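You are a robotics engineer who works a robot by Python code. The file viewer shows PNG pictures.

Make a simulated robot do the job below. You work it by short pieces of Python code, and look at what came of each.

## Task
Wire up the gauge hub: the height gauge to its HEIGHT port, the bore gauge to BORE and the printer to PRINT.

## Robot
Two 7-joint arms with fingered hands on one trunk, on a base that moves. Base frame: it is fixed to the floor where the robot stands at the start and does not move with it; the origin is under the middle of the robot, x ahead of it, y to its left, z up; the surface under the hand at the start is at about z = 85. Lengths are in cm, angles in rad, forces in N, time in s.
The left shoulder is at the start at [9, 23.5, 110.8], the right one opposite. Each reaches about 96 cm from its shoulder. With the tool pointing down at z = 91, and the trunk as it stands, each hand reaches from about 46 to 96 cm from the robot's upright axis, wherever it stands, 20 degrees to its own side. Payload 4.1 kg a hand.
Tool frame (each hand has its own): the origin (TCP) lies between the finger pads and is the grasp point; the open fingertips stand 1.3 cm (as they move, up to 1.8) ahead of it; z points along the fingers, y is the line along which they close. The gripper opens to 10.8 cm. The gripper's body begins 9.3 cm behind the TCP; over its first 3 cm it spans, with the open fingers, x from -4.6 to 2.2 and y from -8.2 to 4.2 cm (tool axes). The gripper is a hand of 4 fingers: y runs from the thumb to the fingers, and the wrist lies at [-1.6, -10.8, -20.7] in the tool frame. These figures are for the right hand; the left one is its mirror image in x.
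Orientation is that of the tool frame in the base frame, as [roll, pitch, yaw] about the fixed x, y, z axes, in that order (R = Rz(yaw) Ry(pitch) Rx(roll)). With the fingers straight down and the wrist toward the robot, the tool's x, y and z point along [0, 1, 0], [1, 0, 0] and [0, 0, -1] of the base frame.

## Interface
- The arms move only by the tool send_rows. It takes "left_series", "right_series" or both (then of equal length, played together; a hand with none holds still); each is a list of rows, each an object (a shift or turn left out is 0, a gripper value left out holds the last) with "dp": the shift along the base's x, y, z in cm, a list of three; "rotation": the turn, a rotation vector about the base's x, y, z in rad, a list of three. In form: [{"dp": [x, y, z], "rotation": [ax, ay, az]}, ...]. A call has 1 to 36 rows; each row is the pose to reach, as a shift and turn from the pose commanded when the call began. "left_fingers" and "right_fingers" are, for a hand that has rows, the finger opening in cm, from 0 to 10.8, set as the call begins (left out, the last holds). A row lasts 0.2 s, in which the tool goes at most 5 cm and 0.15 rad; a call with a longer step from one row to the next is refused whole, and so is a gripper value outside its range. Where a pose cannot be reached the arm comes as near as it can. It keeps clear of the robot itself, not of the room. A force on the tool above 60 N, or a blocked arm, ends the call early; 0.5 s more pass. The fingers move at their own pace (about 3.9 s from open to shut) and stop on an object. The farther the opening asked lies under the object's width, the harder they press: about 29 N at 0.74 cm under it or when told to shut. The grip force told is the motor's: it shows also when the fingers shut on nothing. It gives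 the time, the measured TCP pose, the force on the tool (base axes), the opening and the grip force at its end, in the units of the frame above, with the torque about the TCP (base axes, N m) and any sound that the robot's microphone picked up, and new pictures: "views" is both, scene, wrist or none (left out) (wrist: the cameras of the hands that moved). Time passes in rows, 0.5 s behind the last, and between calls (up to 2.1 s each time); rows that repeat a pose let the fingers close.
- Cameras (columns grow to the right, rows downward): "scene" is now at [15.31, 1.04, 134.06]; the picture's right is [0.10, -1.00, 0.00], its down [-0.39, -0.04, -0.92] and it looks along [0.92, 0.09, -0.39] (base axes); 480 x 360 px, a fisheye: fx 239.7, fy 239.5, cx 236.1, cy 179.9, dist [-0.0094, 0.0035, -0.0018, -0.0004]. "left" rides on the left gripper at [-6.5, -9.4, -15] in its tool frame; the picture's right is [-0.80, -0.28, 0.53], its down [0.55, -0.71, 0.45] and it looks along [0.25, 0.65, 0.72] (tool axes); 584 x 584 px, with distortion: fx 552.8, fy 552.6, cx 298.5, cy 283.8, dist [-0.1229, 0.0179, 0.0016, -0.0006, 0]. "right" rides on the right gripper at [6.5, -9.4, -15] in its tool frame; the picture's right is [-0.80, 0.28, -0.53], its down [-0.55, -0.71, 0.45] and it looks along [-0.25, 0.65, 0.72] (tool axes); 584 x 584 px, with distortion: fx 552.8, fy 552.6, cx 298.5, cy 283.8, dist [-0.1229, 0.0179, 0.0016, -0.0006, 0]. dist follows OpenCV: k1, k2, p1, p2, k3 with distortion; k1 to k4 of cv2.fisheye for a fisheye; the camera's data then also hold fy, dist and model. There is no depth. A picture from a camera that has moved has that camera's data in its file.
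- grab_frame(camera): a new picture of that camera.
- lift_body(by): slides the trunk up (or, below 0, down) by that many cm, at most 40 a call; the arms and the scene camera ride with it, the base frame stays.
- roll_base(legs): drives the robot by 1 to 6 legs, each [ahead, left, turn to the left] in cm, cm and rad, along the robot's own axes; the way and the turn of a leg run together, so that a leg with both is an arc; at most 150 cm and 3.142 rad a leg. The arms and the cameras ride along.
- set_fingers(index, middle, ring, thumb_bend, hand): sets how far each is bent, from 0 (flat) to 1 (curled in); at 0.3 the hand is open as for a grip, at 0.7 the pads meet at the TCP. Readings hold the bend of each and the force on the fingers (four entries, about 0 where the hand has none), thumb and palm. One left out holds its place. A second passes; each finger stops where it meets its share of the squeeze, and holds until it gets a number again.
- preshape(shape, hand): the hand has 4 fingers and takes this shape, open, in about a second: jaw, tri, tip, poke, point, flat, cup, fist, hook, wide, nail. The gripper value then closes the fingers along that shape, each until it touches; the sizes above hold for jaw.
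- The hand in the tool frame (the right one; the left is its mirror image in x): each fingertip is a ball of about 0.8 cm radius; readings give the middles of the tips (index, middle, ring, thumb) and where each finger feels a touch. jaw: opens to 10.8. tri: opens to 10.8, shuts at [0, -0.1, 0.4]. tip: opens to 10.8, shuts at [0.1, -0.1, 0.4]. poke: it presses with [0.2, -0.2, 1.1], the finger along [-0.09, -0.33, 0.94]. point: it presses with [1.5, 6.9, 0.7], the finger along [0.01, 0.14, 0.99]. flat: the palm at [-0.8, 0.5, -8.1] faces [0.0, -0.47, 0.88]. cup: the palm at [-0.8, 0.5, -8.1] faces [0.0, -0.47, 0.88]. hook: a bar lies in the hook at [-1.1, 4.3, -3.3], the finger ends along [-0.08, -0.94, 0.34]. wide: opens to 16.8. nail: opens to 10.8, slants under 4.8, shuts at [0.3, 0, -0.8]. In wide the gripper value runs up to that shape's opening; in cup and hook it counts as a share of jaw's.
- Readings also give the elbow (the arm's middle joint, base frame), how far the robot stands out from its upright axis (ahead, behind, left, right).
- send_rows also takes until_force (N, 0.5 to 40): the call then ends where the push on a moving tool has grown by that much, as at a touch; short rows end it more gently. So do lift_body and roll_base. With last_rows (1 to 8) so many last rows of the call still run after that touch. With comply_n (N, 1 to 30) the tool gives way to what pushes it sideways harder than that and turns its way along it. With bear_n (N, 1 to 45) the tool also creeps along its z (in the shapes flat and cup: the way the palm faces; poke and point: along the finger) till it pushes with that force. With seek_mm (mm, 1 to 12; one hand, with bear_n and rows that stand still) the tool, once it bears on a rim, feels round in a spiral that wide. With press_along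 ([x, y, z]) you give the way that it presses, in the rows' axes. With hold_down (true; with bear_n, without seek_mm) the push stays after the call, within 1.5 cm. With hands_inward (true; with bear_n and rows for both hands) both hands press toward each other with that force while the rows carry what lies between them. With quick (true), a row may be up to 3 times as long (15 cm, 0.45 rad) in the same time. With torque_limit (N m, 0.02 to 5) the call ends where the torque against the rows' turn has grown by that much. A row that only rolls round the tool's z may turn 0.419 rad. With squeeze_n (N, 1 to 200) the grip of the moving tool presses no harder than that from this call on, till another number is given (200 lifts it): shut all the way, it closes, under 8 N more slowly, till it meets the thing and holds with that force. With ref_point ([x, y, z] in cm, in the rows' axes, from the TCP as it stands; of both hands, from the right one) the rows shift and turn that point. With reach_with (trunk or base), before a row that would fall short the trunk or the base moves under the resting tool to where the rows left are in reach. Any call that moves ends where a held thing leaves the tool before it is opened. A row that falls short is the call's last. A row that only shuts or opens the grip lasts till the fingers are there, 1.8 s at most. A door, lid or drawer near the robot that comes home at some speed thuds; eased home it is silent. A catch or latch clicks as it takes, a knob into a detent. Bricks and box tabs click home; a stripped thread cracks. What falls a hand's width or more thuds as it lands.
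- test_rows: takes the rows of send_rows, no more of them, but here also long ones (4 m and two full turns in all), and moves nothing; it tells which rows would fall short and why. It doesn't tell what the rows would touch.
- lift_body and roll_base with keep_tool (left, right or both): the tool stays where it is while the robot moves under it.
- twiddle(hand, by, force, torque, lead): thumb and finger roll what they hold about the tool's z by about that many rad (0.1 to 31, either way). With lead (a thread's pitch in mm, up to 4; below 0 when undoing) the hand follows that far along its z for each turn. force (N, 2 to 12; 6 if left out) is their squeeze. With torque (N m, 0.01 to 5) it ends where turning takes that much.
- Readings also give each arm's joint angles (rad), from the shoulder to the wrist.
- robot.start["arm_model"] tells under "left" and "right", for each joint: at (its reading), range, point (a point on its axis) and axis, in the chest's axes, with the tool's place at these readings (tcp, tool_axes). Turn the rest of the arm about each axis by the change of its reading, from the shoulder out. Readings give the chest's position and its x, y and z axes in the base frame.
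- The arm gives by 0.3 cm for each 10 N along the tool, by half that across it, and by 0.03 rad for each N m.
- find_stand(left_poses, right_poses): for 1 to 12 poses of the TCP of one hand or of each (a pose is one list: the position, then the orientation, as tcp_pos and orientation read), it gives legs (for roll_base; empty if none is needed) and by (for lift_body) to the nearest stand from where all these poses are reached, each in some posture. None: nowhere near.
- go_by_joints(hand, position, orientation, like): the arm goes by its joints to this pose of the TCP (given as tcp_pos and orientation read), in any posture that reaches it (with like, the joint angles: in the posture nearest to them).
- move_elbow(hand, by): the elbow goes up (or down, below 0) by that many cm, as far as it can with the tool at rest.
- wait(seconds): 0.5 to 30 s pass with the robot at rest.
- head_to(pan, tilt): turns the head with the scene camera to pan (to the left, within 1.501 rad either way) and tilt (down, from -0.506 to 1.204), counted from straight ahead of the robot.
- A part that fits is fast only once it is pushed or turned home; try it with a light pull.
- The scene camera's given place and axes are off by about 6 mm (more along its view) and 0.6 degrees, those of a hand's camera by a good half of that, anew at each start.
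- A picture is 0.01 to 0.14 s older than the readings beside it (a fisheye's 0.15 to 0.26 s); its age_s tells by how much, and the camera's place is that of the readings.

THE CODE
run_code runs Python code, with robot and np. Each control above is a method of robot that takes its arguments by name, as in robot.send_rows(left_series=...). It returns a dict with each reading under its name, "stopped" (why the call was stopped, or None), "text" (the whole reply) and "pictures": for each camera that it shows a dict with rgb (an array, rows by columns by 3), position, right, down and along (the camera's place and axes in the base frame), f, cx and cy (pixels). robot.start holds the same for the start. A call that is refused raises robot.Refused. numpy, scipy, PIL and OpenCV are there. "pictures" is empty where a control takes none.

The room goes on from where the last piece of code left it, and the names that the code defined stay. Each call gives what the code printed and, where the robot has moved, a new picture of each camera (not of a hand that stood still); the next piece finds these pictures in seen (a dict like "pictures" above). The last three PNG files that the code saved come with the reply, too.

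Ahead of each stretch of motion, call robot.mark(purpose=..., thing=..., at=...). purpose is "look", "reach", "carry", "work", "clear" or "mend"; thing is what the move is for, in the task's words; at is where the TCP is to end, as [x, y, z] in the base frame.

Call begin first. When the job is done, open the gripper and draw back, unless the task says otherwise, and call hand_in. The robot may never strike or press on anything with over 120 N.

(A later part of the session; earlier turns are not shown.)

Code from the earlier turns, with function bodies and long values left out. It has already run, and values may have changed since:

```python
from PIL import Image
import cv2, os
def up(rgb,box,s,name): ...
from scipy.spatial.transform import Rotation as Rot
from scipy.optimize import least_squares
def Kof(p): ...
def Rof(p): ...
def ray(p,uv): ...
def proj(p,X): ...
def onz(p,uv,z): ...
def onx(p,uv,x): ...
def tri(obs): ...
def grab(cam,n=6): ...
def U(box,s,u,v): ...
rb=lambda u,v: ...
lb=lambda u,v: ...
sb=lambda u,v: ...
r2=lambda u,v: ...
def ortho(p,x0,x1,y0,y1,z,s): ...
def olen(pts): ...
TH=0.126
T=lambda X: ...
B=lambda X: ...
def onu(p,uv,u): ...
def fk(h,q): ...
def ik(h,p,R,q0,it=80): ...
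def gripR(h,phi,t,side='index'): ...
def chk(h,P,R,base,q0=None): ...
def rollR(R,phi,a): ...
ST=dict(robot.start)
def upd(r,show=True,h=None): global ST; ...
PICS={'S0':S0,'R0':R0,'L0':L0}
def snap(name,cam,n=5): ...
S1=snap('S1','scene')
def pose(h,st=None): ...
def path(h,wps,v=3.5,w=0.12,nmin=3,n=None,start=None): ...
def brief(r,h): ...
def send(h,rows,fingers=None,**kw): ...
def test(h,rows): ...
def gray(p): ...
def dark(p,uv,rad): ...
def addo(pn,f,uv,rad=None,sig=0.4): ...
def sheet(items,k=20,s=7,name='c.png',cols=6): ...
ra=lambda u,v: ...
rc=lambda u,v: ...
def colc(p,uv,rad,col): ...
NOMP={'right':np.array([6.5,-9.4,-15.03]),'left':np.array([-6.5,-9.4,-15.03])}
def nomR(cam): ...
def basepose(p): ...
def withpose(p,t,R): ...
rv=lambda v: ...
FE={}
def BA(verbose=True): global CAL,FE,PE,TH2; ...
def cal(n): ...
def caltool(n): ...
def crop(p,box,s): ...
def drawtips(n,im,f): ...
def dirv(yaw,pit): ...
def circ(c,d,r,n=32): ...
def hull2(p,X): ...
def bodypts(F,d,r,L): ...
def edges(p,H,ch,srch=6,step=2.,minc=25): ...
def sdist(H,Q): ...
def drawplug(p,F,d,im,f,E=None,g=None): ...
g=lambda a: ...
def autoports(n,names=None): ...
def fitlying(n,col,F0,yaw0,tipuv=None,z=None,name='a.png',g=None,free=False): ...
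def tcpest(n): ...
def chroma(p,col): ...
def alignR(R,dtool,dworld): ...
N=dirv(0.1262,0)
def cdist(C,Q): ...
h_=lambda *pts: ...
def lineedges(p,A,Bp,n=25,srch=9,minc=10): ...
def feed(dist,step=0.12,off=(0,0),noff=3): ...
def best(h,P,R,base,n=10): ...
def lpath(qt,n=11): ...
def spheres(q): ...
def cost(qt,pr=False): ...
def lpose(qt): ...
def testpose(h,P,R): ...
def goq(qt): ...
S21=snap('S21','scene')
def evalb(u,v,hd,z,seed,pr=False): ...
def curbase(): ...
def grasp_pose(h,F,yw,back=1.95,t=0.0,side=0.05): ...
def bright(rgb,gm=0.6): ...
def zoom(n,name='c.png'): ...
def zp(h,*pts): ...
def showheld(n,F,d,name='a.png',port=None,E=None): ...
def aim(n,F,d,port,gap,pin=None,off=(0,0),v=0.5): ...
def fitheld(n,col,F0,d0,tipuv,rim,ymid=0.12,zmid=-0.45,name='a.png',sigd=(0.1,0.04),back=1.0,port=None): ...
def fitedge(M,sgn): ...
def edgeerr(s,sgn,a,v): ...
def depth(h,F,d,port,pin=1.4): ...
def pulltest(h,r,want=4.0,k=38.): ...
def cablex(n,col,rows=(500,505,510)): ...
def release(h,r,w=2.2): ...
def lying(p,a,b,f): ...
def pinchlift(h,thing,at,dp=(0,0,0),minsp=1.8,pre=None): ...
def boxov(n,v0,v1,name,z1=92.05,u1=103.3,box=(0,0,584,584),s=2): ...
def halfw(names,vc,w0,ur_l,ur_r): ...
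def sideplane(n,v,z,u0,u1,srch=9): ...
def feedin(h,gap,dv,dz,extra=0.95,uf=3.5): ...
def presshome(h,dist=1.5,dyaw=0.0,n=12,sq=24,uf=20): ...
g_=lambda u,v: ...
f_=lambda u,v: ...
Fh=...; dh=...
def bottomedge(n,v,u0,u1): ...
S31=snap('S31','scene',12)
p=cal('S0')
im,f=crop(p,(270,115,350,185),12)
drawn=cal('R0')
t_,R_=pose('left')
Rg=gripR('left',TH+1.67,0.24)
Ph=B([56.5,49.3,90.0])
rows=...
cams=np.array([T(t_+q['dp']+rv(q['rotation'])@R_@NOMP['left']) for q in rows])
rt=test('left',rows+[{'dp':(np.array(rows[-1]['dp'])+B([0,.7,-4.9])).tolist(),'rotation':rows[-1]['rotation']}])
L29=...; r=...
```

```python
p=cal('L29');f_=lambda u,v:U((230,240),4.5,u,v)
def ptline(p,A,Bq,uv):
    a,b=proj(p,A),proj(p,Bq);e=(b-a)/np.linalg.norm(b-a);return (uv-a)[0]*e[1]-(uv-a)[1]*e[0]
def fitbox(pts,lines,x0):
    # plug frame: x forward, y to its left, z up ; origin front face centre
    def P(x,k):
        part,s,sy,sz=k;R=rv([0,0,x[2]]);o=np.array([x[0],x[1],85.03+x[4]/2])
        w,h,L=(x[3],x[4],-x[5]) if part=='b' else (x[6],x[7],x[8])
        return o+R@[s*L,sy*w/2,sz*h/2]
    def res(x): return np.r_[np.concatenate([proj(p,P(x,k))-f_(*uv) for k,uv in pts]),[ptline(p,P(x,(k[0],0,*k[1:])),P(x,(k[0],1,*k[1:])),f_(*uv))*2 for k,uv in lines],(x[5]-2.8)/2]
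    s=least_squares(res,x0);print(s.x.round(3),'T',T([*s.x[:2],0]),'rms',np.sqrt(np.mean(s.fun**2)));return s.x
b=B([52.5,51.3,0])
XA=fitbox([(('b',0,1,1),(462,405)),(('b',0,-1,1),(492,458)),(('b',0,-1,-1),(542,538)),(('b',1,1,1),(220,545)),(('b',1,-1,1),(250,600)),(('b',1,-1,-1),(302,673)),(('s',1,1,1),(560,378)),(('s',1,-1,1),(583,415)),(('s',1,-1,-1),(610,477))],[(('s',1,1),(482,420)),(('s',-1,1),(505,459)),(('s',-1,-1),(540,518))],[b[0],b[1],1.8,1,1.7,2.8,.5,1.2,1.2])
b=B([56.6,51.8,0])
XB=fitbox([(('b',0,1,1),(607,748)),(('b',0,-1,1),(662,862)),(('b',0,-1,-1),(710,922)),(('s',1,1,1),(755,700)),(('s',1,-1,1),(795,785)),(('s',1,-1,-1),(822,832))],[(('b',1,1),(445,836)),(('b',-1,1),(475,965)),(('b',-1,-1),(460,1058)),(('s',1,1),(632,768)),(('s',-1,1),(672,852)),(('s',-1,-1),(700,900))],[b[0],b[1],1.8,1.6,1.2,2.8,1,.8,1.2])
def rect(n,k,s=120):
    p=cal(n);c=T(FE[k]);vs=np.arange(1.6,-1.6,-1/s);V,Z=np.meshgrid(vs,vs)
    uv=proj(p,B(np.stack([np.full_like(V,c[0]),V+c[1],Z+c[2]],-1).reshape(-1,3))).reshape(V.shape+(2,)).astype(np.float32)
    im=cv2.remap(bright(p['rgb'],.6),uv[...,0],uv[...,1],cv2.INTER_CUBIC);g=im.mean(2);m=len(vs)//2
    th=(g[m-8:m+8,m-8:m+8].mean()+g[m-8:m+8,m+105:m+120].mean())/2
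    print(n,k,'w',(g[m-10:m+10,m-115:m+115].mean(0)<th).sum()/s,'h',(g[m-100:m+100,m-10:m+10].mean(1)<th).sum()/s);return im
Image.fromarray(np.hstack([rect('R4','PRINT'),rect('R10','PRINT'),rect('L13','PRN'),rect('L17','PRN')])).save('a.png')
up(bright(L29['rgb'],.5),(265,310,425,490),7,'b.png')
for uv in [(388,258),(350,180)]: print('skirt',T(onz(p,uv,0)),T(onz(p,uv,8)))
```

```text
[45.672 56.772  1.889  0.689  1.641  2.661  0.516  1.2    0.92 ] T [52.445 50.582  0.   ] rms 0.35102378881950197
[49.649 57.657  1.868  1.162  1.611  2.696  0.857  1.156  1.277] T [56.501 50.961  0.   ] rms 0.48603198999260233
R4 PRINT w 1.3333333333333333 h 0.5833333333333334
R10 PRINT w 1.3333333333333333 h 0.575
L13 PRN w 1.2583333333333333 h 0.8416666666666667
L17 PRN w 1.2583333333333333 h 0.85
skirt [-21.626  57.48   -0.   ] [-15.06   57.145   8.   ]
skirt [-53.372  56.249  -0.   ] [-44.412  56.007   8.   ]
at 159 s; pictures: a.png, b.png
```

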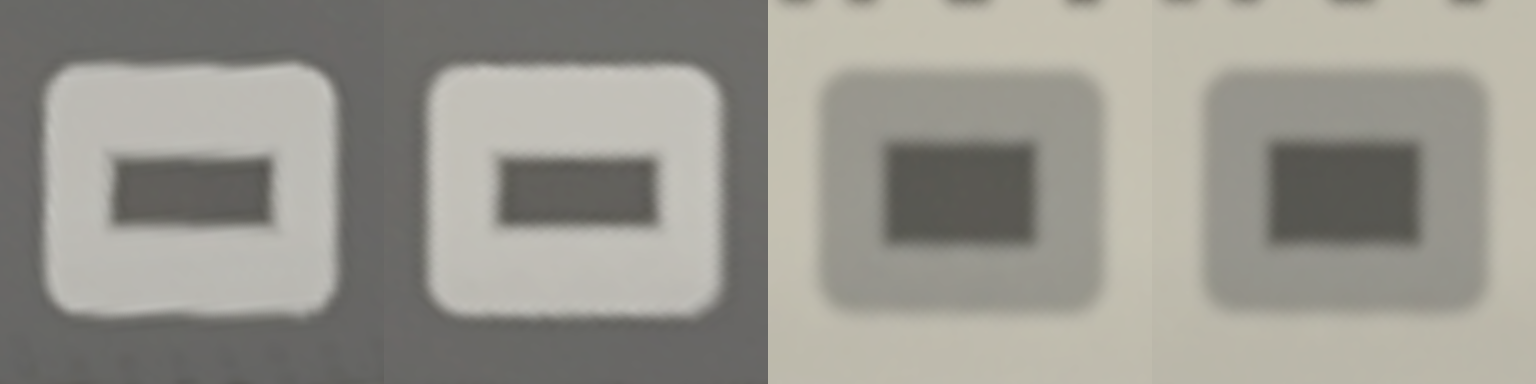

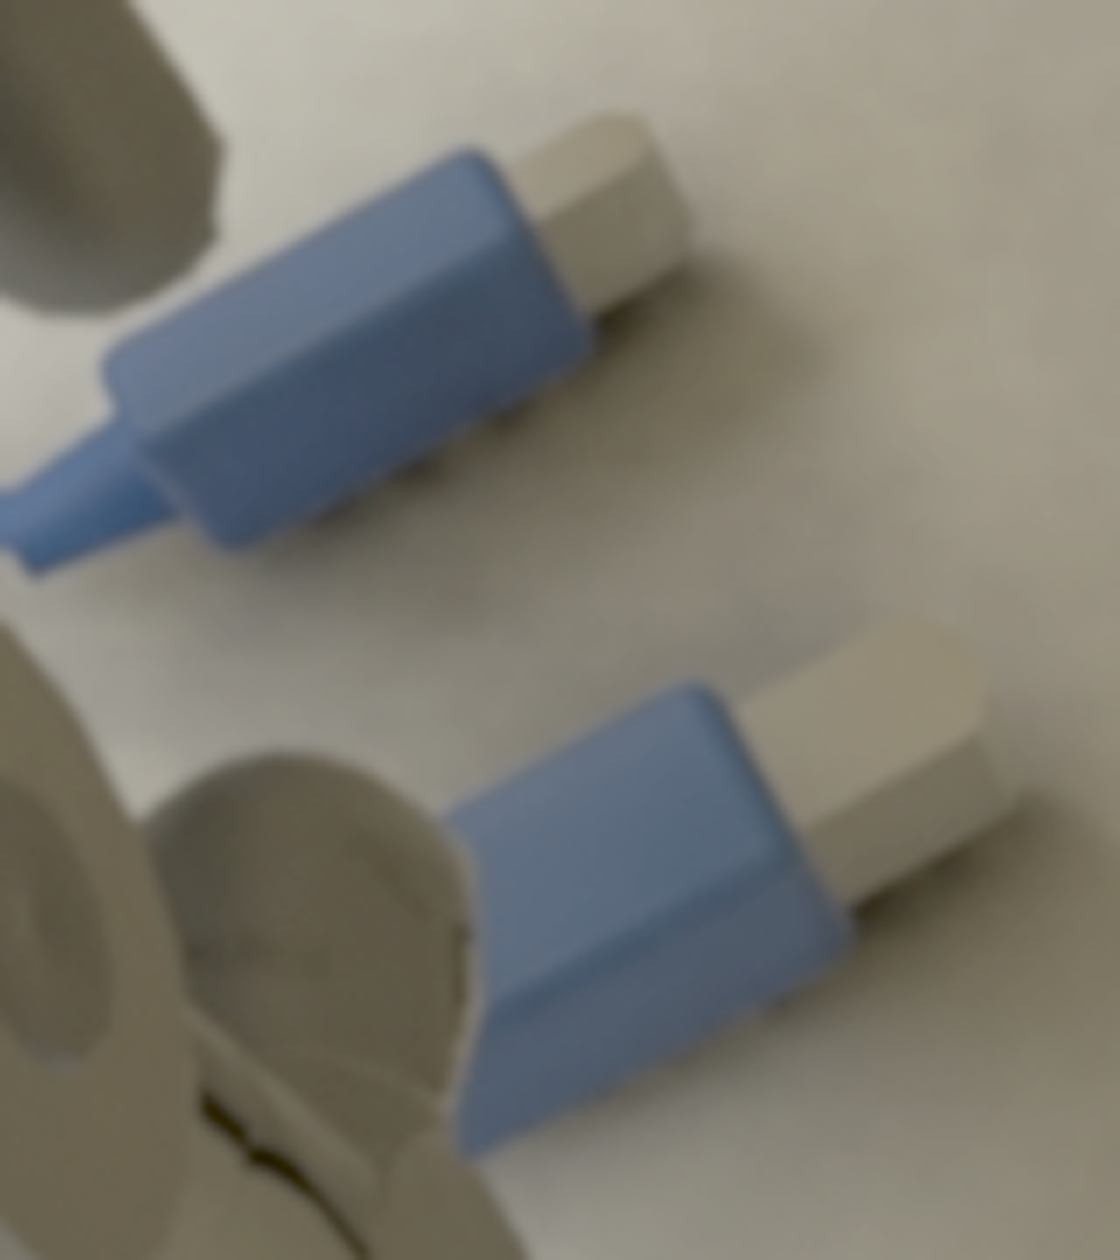

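```python
p=snap('L30','left',8); s=snap('S33','scene',8)
Image.fromarray(p['rgb']).resize((1168,1168),Image.BICUBIC).save('a.png')
Image.fromarray(s['rgb']).resize((1440,1080),Image.BICUBIC).save('b.png')
print({k:v for k,v in ST.items() if k not in('pictures','text')})
```

```text
{'stopped': None, 'time_s': 159.0, 'left_tcp_pos': [49.71, 55.99, 90.13], 'left_orientation': [3.141, 0.238, -1.345], 'left_contact_force': [0.3, 0.5, 0.8], 'left_moment': [-0.03, 0.0, 0.04], 'left_grip_width': 2.68, 'left_grasp_force': 0.0, 'left_shape': 'nail', 'left_bend': [0.69, 0.93, 0.95, 0.29], 'left_finger forces': [0.0, 0.0, 0.1, 0.1, 0.0, 0.0], 'left_fingertips': [[-0.16, 2.09, -0.75], [0.89, -0.38, -5.09], [2.6, -0.74, -6.01], [-0.05, -2.17, -0.88]], 'left_joint angles': [1.051, 1.628, -1.948, 1.201, -1.272, 1.421, -0.047], 'left_elbow': [38.75, 43.47, 133.02], 'right_tcp_pos': [67.72, -53.21, 108.12], 'right_orientation': [-3.139, 0.002, 0.901], 'right_contact_force': [0.0, 0.3, 0.2], 'right_moment': [0.02, 0.02, -0.03], 'right_grip_width': 2.37, 'right_grasp_force': 0.0, 'right_shape': 'nail', 'right_bend': [0.7, 0.93, 0.95, 0.3], 'right_finger forces': [0.0, 0.0, 0.0, 0.0, 0.1, 0.1], 'right_fingertips': [[0.23, 1.97, -0.68], [-0.78, -0.43, -5.14], [-2.74, -0.63, -5.98], [0.01, -2.0, -0.92]], 'right_joint angles': [1.81, 1.587, -1.854, 2.313, -2.051, 1.351, -1.304], 'right_elbow': [42.66, -73.89, 142.87], 'trunk travel left (down, up)': [-78.3, 15.7], 'robot x, y, heading': [20.4, -17.47, 0.001], 'stands out': [52.8, 28.9, 79.9, 64.8], 'chest position': [20.71, -16.91, 127.66], 'chest axes': [[1.0, 0.0016, -0.0027], [-0.0016, 1.0, -0.001], [0.0027, 0.001, 1.0]], 'head pan, tilt': [0.15, 0.85], 'arm_model': {'left': {'at': [1.15436, 1.15872, -0.22061, 2.05094, 1.32872, -1.99543,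 0.88925], 'range': [[-1.15192, 2.96706], [-0.40143, 2.56563], [-2.56563, 2.56563], [0.03491, 2.51327], [-2.86234, 2.86234], [-2.00713, 2.00713], [-3.00197, 3.00197]], 'point': [[6.56, 16.49, 0.07], [8.54, 23.46, 1.32], [15.41, 32.67, 1.02], [33.14, 52.94, 2.69], [37.78, 47.15, 10.84], [46.42, 35.35, 29.08], [49.76, 35.36, 24.71]], 'axis': [[0.0012, -0.9551, -0.2962], [0.401, -0.2709, 0.8751], [-0.5977, -0.8013, 0.0258], [0.5896, -0.4612, -0.6631], [-0.2057, 0.7081, -0.6755], [-0.6169, -0.6297, -0.4722], [-0.6074, -0.0006, 0.7944]], 'slides': [False, False, False, False, False, False, False], 'tcp': [57.38, 33.75, 8.46], 'tool_axes': [[0.0, 1.0, 0.0007], [1.0, 0.0, 0.007], [0.007, 0.0007, -1.0]]}, 'right': {'at': [1.63869, 0.99763, -0.8505, 1.99666, -1.77256, 1.79978, -1.85808], 'range': [[-1.15192, 2.96706], [-0.40143, 2.56563], [-2.56563, 2.56563], [0.03491, 2.51327], [-2.86234, 2.86234], [-2.00713, 2.00713], [-3.00197, 3.00197]], 'point': [[6.56, -16.65, 0.04], [8.72, -23.32, 2.27], [17.49, -30.19, 5.05], [39.33, -43.86, 13.09], [42.94, -34.73, 18.1], [39.79, -11.92, 22.12], [43.13, -11.91, 17.75]], 'axis': [[-0.0012, -0.9556, 0.2948], [0.0716, -0.2942, -0.9531], [0.7636, -0.5985, 0.2421], [-0.4771, -0.2704, 0.8362], [0.0807, 0.934, 0.348], [-0.7618, 0.283, -0.5827], [0.6076, 0.0003, -0.7942]], 'slides': [False, False, False, False, False, False, False], 'tcp': [50.76, -10.29, 1.5], 'tool_axes': [[-0.0005, 1.0, 0.0], [1.0, 0.0005, 0.0073], [0.0073, 0.0, -1.0]]}}, "right joints allow a turn about the tool's z of": [5.061, -1.047], 'stopped in row 7 (right hand)': "the force on the tool changed by as much as was asked; the commanded pose now lies on the row's line, as far along as the tool got", 'left_mean force': [0.55, 0.02, 0.18], 'right_mean force': [-0.09, -0.06, 0.0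], 'right_touch': [[-0.13, 0.82, -0.21], None, None, [-0.09, -0.24, -0.23]], 'stopped in row 12 (right hand)': "the force on the tool changed by as much as was asked; the commanded pose now lies on the row's line, as far along as the tool got", 'heard': 'snap', "left joints allow a turn about the tool's z of": [3.142, -2.443], 'left_touch': [[-0.25, 0.7, -0.68], None, None, [-0.09, -0.45, -0.45]], 'stopped in row 12 (left hand)': "the force on the tool changed by as much as was asked; the commanded pose now lies on the row's line, as far along as the tool got", 'stopped in row 13 (left hand)': "the force on the tool changed by as much as was asked; the commanded pose now lies on the row's line, as far along as the tool got"}
at 159 s; pictures: a.png, b.png
```

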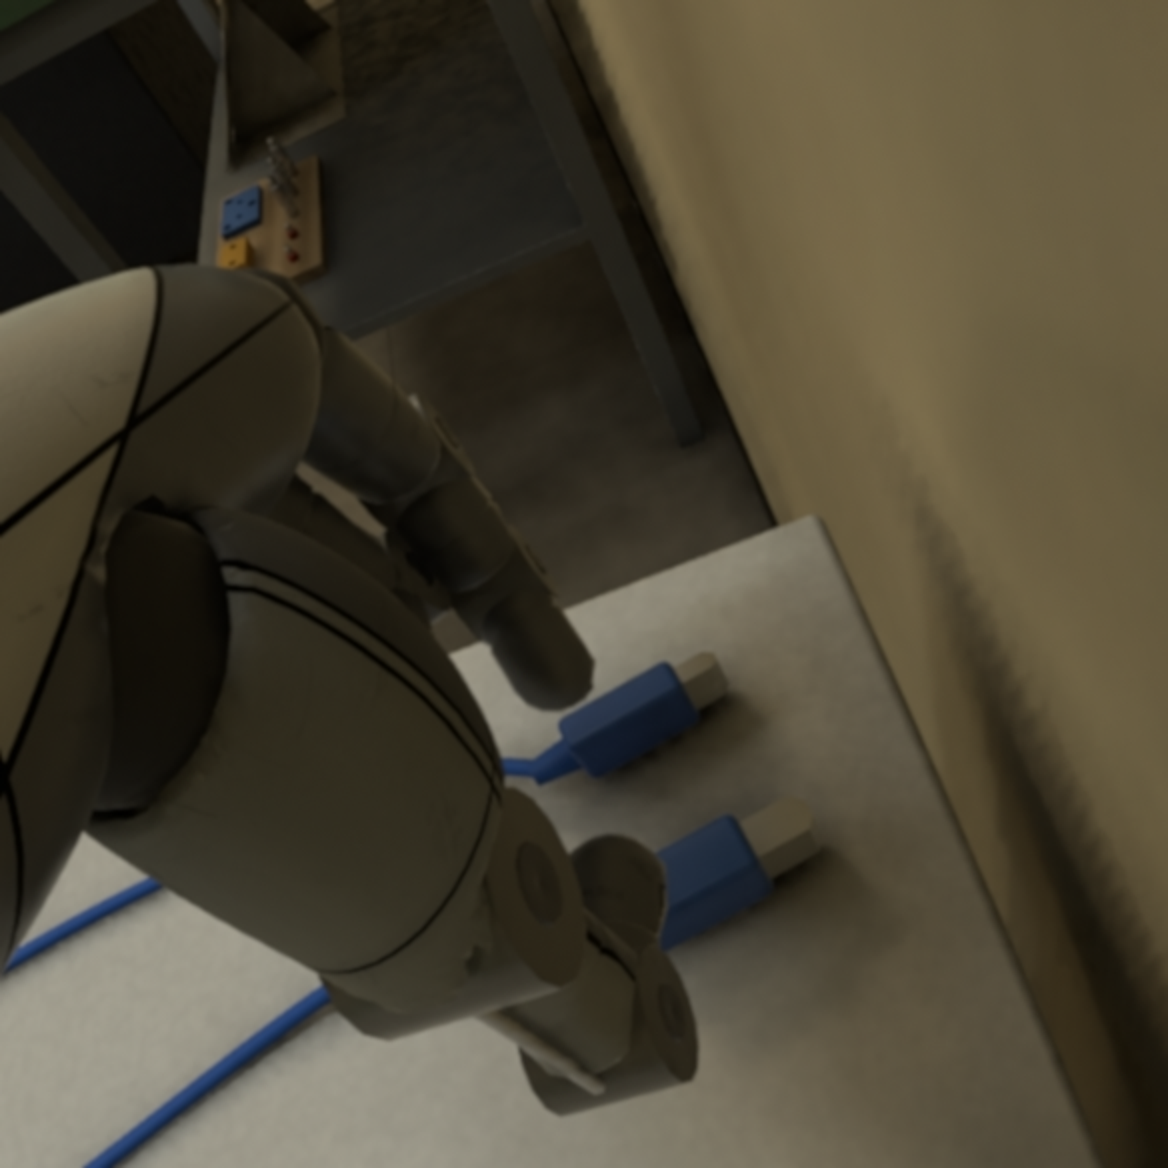

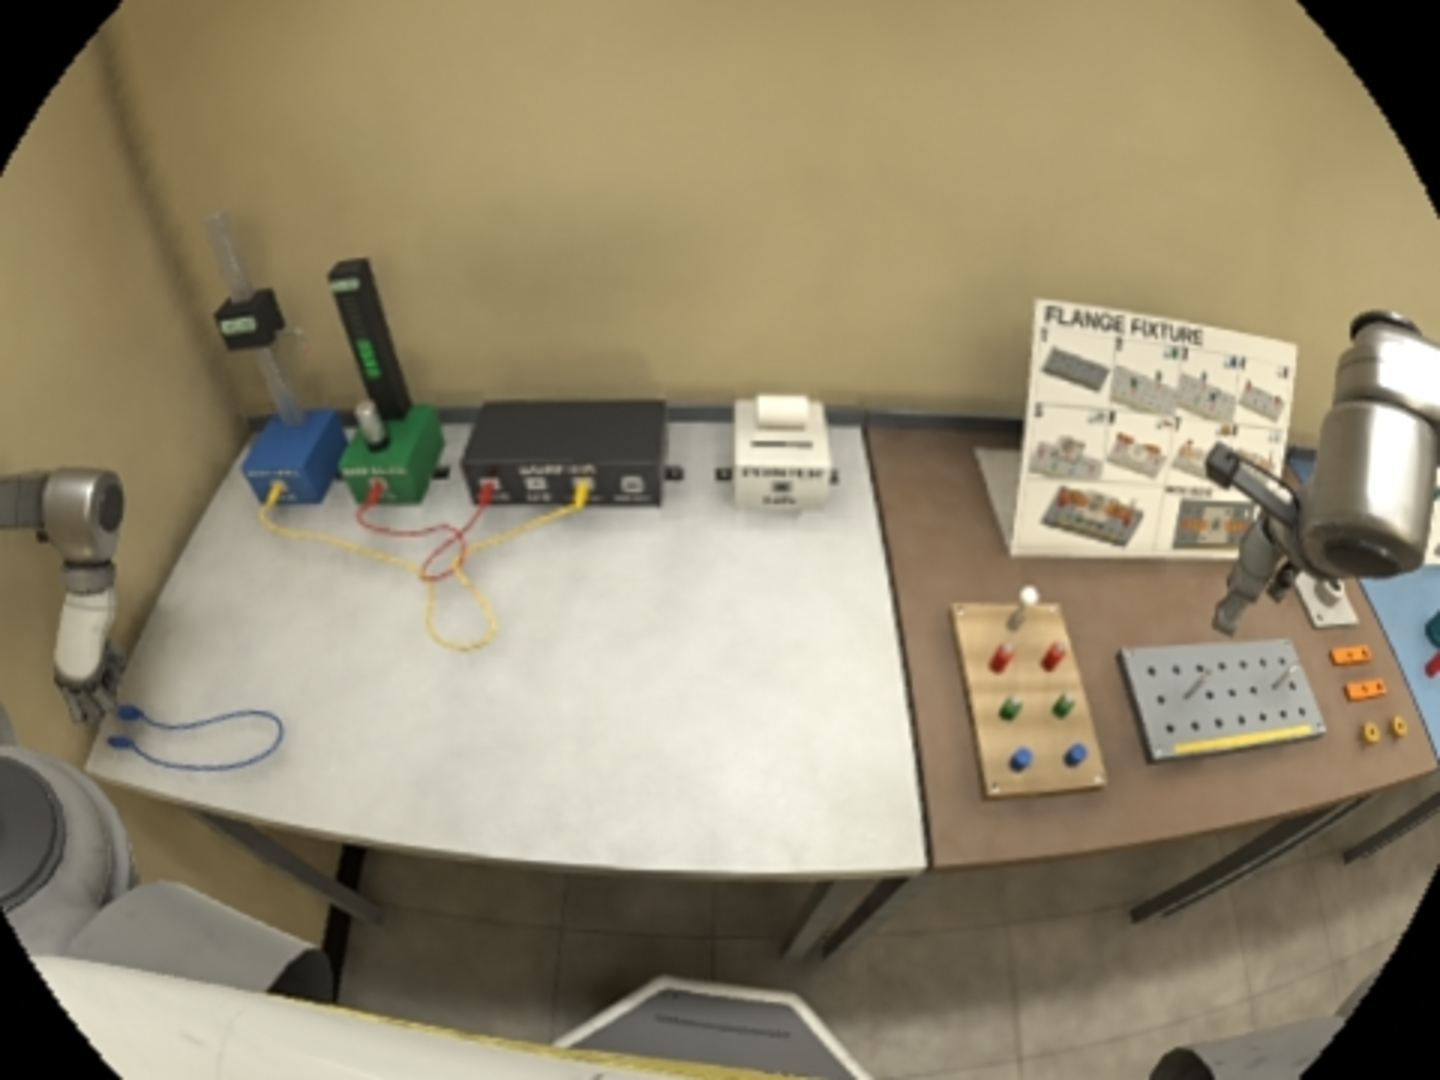

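```python
box=(245,310,425,490)
g=(np.clip((p['rgb']/255.)**0.65*1.25,0,1)*255).astype(np.uint8)
up(g,box,7,'a.png')
c=cal('L30');print(c['position'],c['right'],c['down'],c['along'])
print(sorted(PICS.keys()))
for n in PICS:
    if n[0]=='L':
        try:
            c=cal(n);uv=proj(c,np.array([47.6,56,85.7]));d=(np.array([47.6,56,85.7])-c['position'])
            print(n,np.round(c['position'],1),uv.round(0),round(d@np.array(c['along']),1))
        except Exception as e: print(n,e)
```

```text
[ 58.272  60.847 106.103] [ 0.08   0.94  -0.331] [ 0.782 -0.265 -0.565] [-0.618 -0.214 -0.756]
['L0', 'L1', 'L10', 'L11', 'L12', 'L13', 'L14', 'L15', 'L16', 'L17', 'L18', 'L19', 'L2', 'L20', 'L21', 'L22', 'L23', 'L24', 'L25', 'L26', 'L27', 'L28', 'L29', 'L3', 'L30', 'L4', 'L5', 'L6', 'L7', 'L8', 'L9', 'R0', 'R1', 'R10', 'R11', 'R12', 'R13', 'R14', 'R15', 'R16', 'R17', 'R18', 'R19', 'R2', 'R20', 'R22', 'R3', 'R4', 'R5', 'R6', 'R7', 'R8', 'R9', 'S0', 'S1', 'S13', 'S18', 'S2', 'S20', 'S21', 'S22', 'S23', 'S24', 'S25', 'S26', 'S27', 'S28', 'S29', 'S30', 'S31', 'S32', 'S33', 'S5']
L0 [ 49.   27.4 132.4] [329. 760.] 39.7
L1 [ 65.6  27.5 142.3] [454. 957.] 36.1
L2 [ 68.8  17.2 142.1] [-1069. 10885.] 16.5
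L3 [ 70.8   3.1 132.5] [ 838. -585.] -30.2
L4 [ 70.  -23.8 111. ] [-206.  632.] 52.6
L5 [ 69.6 -23.2 103. ] [-296.  656.] 45.3
L6 [ 69.4 -23.3 100.1] [-344.  674.] 42.4
L7 [ 69.3 -23.2 103.6] [-295.  672.] 44.9
L8 [ 92.    9.7 103.8] [-50. 209.] 55.1
L9 [ 93.7  10.1 103.7] [-61. 219.] 55.3
L10 [ 94.9  10.3 103.8] [-66. 224.] 55.7
L11 [ 95.2  10.2 103.8] [-68. 225.] 55.8
L12 [ 95.1  10.2 103.8] [-69. 225.] 55.7
L13 [ 64.5 -23.8 104.3] [-614. 1272.] 30.7
L14 [ 63.6 -24.3 100.4] [-1946.  2690.] 24.1
L15 [ 63.5 -22.9 100.1] [-2037.  2785.] 23.5
L16 [ 63.6 -22.8 100.1] [-2020.  2781.] 23.5
L17 [ 63.6 -22.7 103.6] [-1208.  2017.] 25.9
L18 [ 87.8  26.9 103.8] [ 49. 217.] 47.6
L19 [ 92.   26.7 103.6] [-23. 248.] 47.9
L20 [ 93.8  27.  103.7] [-34. 258.] 48.5
L21 [ 64.8  30.8 104.4] [-204881.  -58156.] -4.7
L22 [ 63.8  30.9 100.2] [-4898. -1274.] -8.7
L23 [63.9 30.8 99.9] [-4099. -1014.] -9.0
L24 [ 64.   30.9 103.3] [-29225.  -9273.] -6.6
L25 [ 76.9  46.7 104. ] [473. -33.] 29.4
L26 [ 88.7  41.1 103.4] [-95. 497.] 35.3
L27 [ 89.7  41.5 103.7] [-76. 470.] 37.3
L28 [ 91.   41.8 103.4] [-90. 477.] 37.3
L29 [ 58.3  60.8 106.1] [330. 390.] 23.1
L30 [ 58.3  60.8 106.1] [330. 390.] 23.1
at 159 s; pictures: a.png
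```

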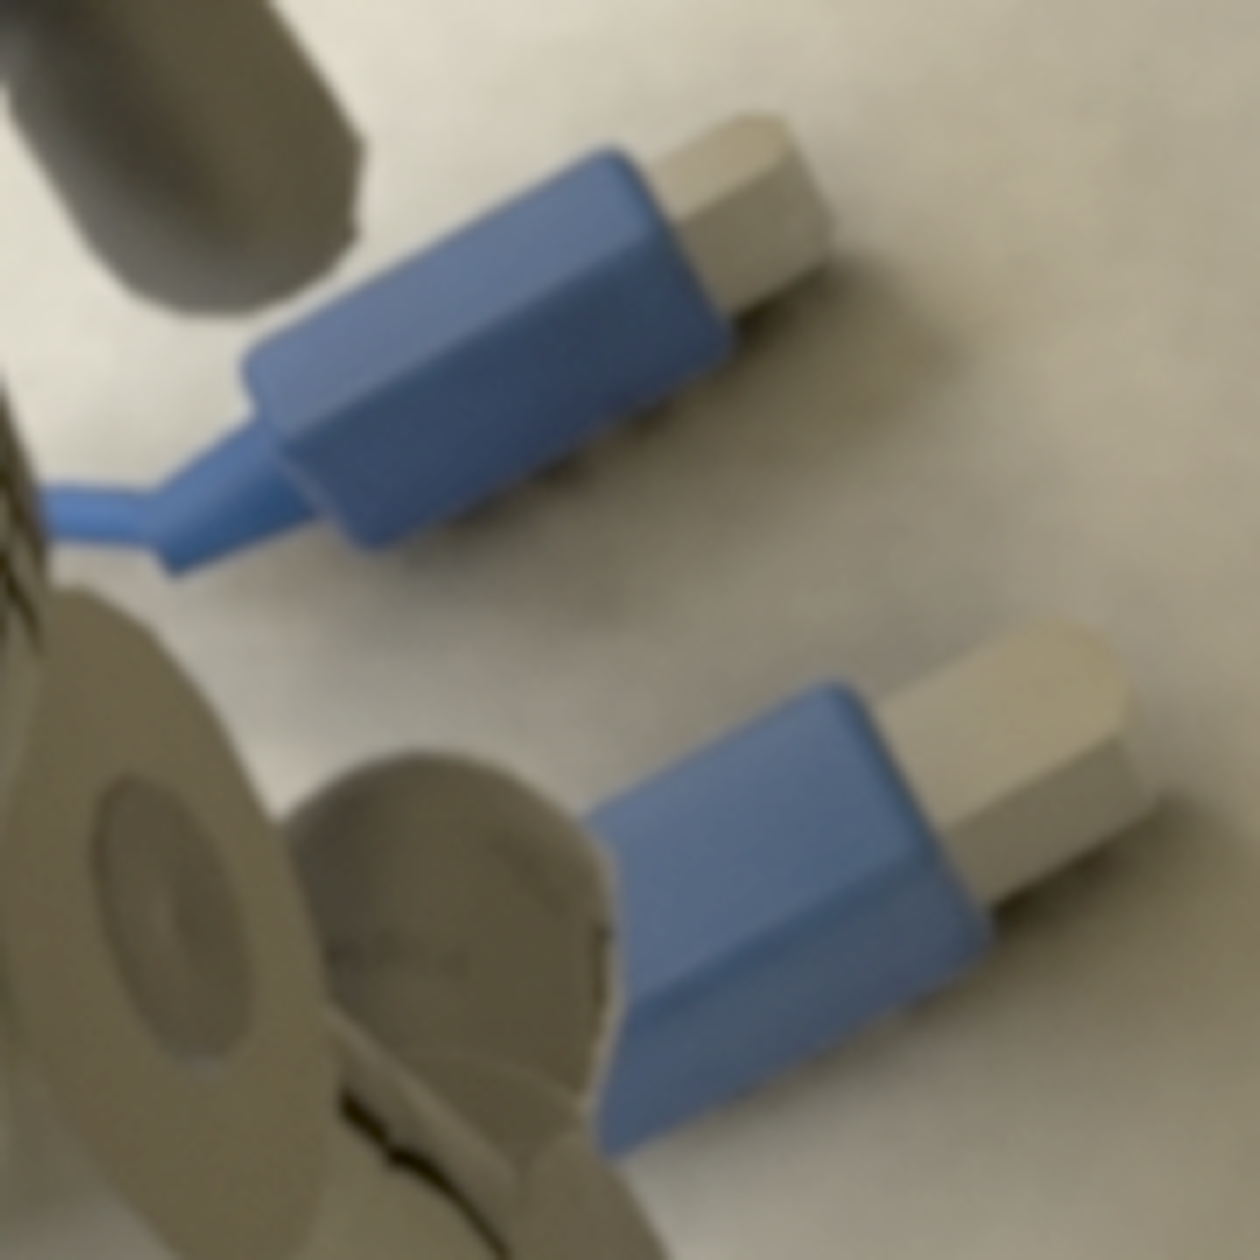

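```python
ywB=XB[2]; dB=dirv(ywB,0); lB=np.array([-dB[1],dB[0],0]); oB=np.array([XB[0],XB[1],85.03])
Rg=gripR('left',ywB,0.24); it=np.array(ST['left_fingertips'][0])
def tipP(l,z,back=1.6): return oB-dB*back+lB*l+np.array([0,0,z])-Rg@it
P0=tipP(1.75,2.6);P1=tipP(1.72,1.15)
print(T(pose('left')[0]),T(P0),T(P1),'cam',T(P1+Rg@NOMP['left']),T(tipP(-.5,2.3)+Rg@NOMP['left']))
rows=path('left',[(P0,Rg),(P1,Rg)],v=0.7,w=0.03)
p0,R0_=pose('left');rot=rows[-1]['rotation']
for l,z in [(1.65,1.15),(1.5,1.16),(1.33,1.22),(1.13,1.36),(.92,1.52),(.7,1.69),(.48,1.85),(.26,2.0),(.04,2.12),(-.18,2.22),(-.38,2.28),(-.5,2.3)]:
    rows.append({'dp':(tipP(l,z)-p0).round(4).tolist(),'rotation':rot})
rt=test('left',rows)['text']
if 'every row is in reach' in rt:
    robot.mark(purpose='work',thing='printer plug of the blue lead (roll it onto its wide face)',at=tipP(-.5,2.3).round(1).tolist())
    r=send('left',rows,until_force=6)
    p=snap('L31','left',8)
    g=(np.clip((p['rgb']/255.)**0.65*1.25,0,1)*255).astype(np.uint8)
    up(g,(245,280,465,500),6,'a.png')
```

```text
[56.352 49.299 90.13 ] [57.105 49.465 86.863] [57.135 49.47  85.413] cam [ 65.929  53.776 101.558] [ 68.116  54.155 102.708]
19 rows: every row is in reach
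left fingertips at the last pose, as now bent (base frame): [[50.7, 56.3, 87.2], [53.7, 55.0, 91.2], [54.7, 53.3, 91.7], [54.9, 57.4, 87.4]]
t 161.6 stopped: stopped in row 8 (left hand): the force on the tool changed by as much as was asked; the commanded pose now lies on the row's line, as far along as the tool got | pos [50.59 56.21 85.66] T [57.25 49.41 85.66] F [-0.7, -0.1, 0.3] M [0.01, 0.01, 0.01] w 2.66 gf 0.0
  ff [0.1, 0.0, 0.0, 0.0, 0.0, 0.1] bend [0.69, 0.93, 0.95, 0.29] tips [[-0.12, 2.06, -0.83], [0.89, -0.38, -5.09], [2.6, -0.74, -6.01], [-0.05, -2.17, -0.88]] 
  q [0.955, 1.518, -1.939, 1.061, -1.178, 1.386, -0.047] elbowT [ 46.4  37.1 129.1]
   left joints allow a turn about the tool's z of : [2.443, -2.269]
   stopped in row 8 (left hand) : the force on the tool changed by as much as was asked; the commanded pose now lies on the row's line, as far along as the tool got
at 162 s; pictures: scene, left, a.png
```

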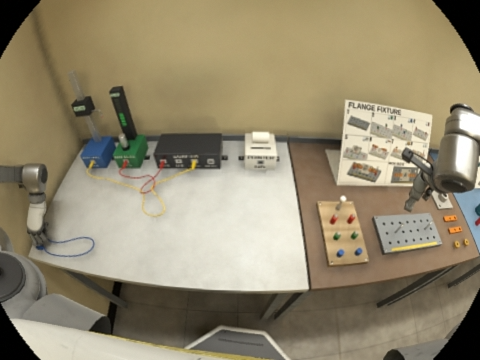

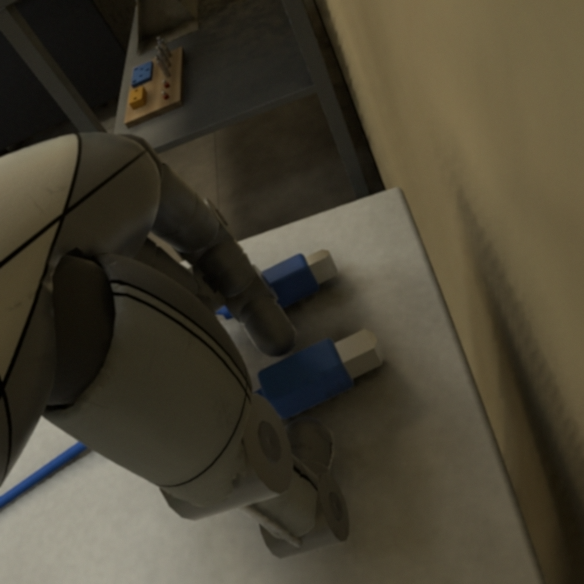

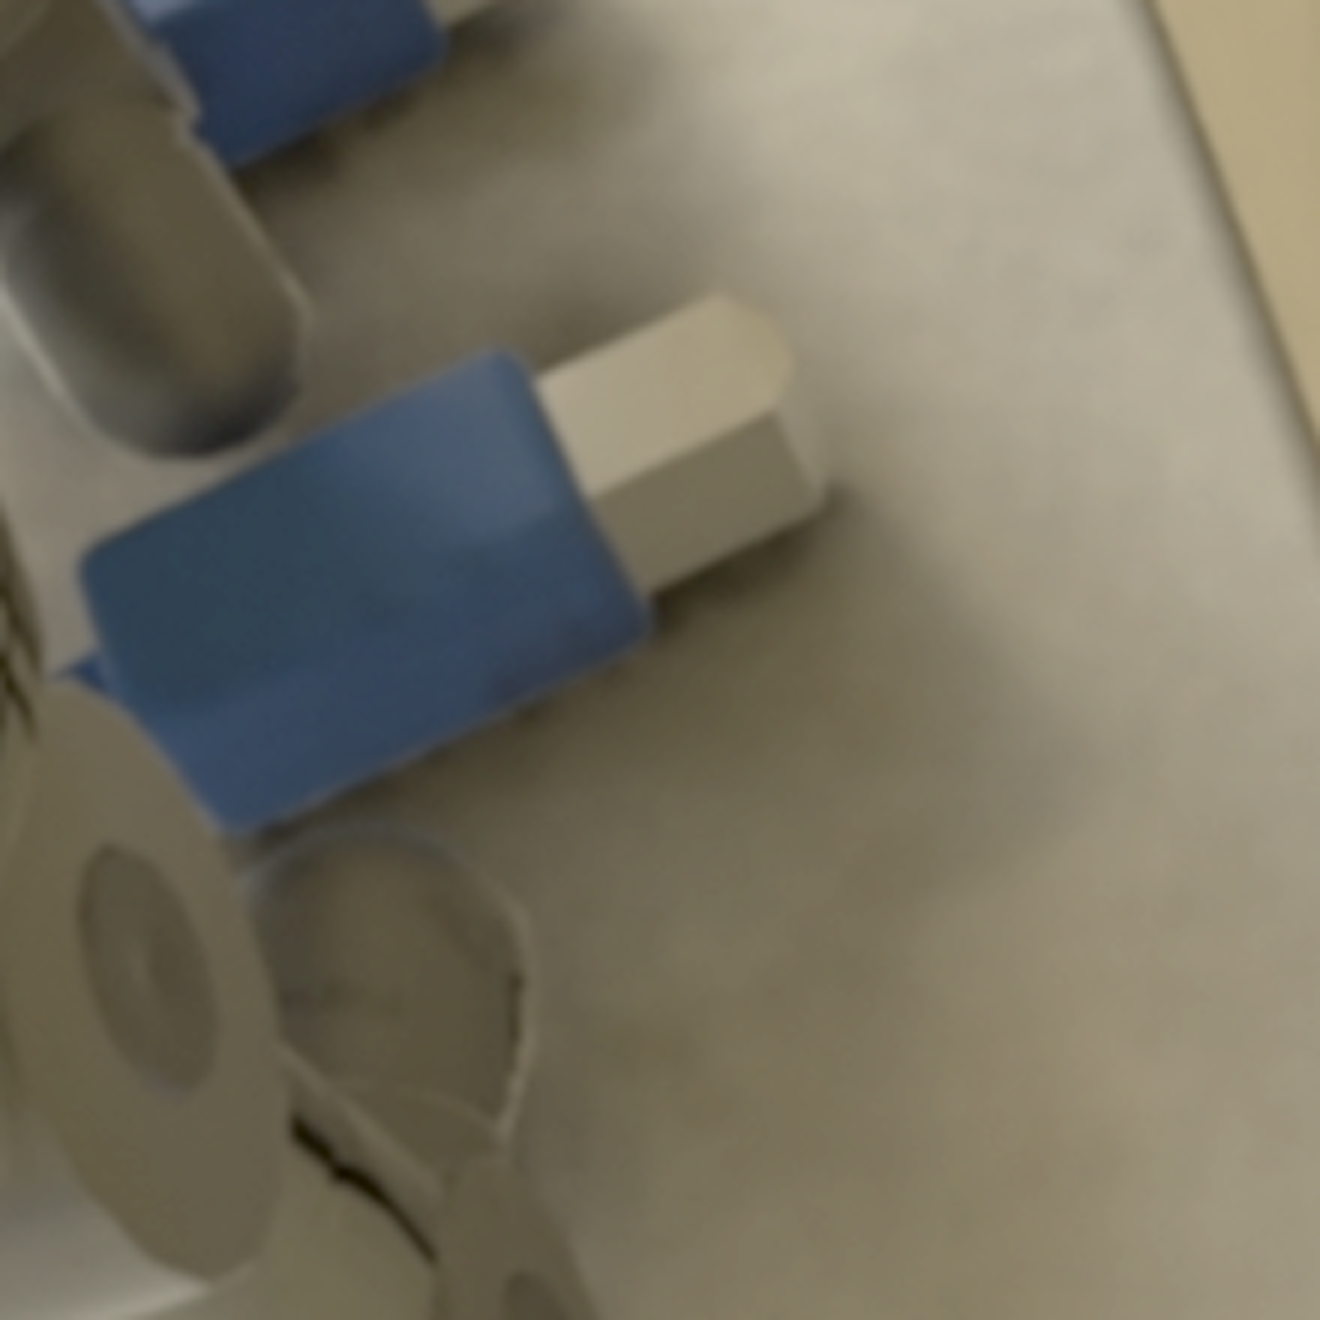

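```python
def boxedges(x,R,o):
    # x: bw,bh,bL,sw,sh,sL ; R,o plug frame (origin at front face centre of body)
    E=[]
    for (w,h,L) in ((x[0],x[1],-x[2]),(x[3],x[4],x[5])):
        C={(s,a,b):o+R@np.array([s*L,a*w/2,b*h/2]) for s in(0,1) for a in(-1,1) for b in(-1,1)}
        for k1 in C:
            for k2 in C:
                if k1<k2 and sum(i!=j for i,j in zip(k1,k2))==1: E.append((C[k1],C[k2]))
    return E
def drawE(n,E,box,s,name,cam=None,pts=(),gain=1.25):
    c=cal(n) if cam is None else cam
    g=(np.clip((PICS[n]['rgb']/255.)**0.65*gain,0,1)*255).astype(np.uint8)
    im=cv2.resize(np.ascontiguousarray(g[box[1]:box[3],box[0]:box[2]]),None,fx=s,fy=s,interpolation=cv2.INTER_CUBIC)
    q=lambda X:tuple(int(round(a)) for a in ((proj(c,X)-np.array(box[:2])+.5)*s-.5))
    for a,b in E: cv2.line(im,q(a),q(b),(255,255,0),1,cv2.LINE_AA)
    for X in pts: cv2.circle(im,q(X),4,(255,0,0),-1)
    Image.fromarray(im).save(name)
EB=boxedges(XB[3:9],rv([0,0,XB[2]]),np.array([XB[0],XB[1],85.03+XB[4]/2]))
EA=boxedges(XA[3:9],rv([0,0,XA[2]]),np.array([XA[0],XA[1],85.03+XA[4]/2]))
t_,R_=pose('left');tips=[t_+R_@np.array(ST['left_fingertips'][i]) for i in(0,3)]
drawE('L31',EB+EA,(205,235,425,455),6,'a.png',pts=tips)
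for X in tips: print((X-oB)@dB,(X-oB)@lB,X[2]-85.03)
print(ST['left_orientation'],Rot.from_matrix(R_@Rg.T).as_rotvec())
```

```text
-1.7282887350741896 1.5832263639676414 1.4698374837792727
-1.8343724049813799 -2.6462649663094595 1.4910351744524206
[3.139, 0.241, -1.28] [ 0.     0.003 -0.006]
at 162 s; pictures: a.png
```

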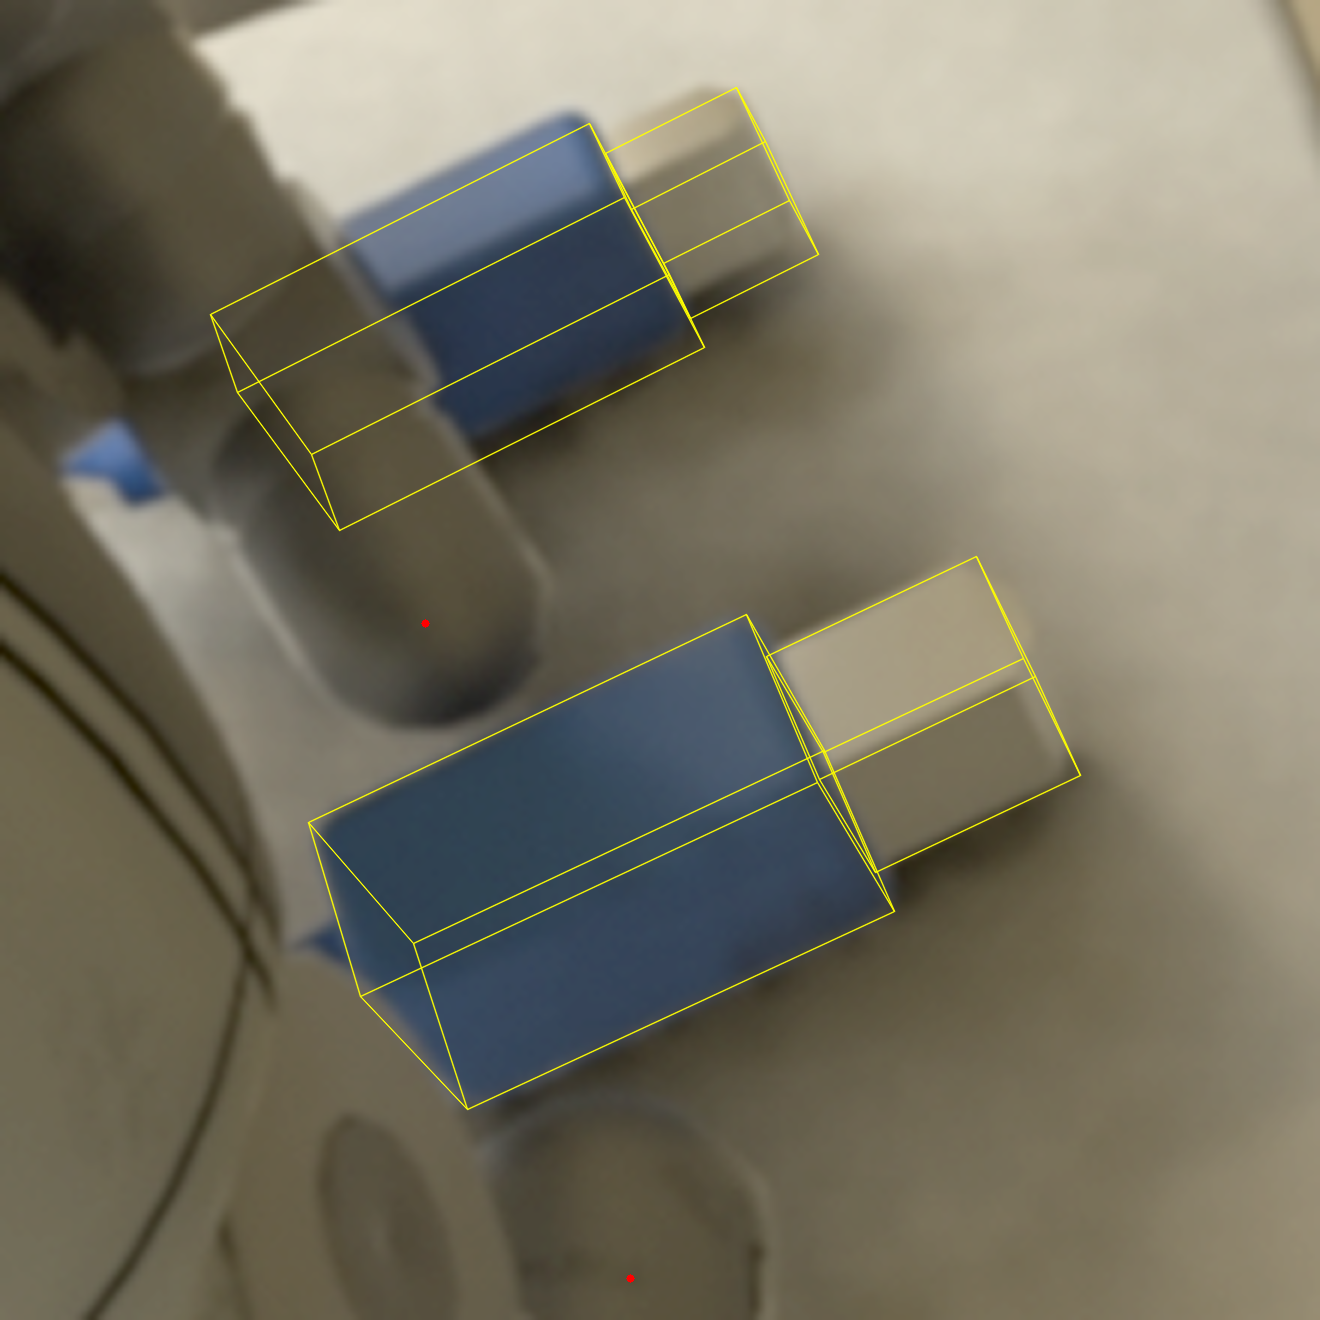

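```python
it=np.array(ST['left_fingertips'][0]);X0=tips[0]
rows=[]
for l,z in [(1.5,1.38),(1.36,1.3),(1.2,1.38),(1.0,1.54),(.78,1.72),(.55,1.88),(.3,2.03),(.05,2.15),(-.2,2.25),(-.4,2.3),(-.5,2.3)]:
    rows.append({'dp':(oB-dB*1.65+lB*l+np.array([0,0,z])-X0).round(4).tolist()})
r=send('left',rows,until_force=8)
p=snap('L32','left',8)
t_,R_=pose('left');tips=[t_+R_@np.array(ST['left_fingertips'][i]) for i in(0,3)]
drawE('L32',EB+EA,(185,175,425,455),5,'a.png',pts=tips)
```

```text
t 164.2 stopped: None | pos [52.58 56.83 86.66] T [59.3  49.77 86.66] F [0.0, -0.9, 0.3] M [0.04, -0.02, -0.04] w 2.67 gf 0.0
  ff [0.1, 0.0, 0.0, 0.0, 0.1, 0.1] bend [0.69, 0.93, 0.95, 0.29] tips [[-0.09, 2.1, -0.74], [0.89, -0.38, -5.09], [2.6, -0.74, -6.01], [-0.05, -2.17, -0.88]] 
  q [0.972, 1.491, -1.927, 0.986, -1.173, 1.433, -0.08] elbowT [ 47.3  36.7 128.8]
   left joints allow a turn about the tool's z of : [2.618, -2.443]
at 164 s; pictures: scene, left, a.png
```

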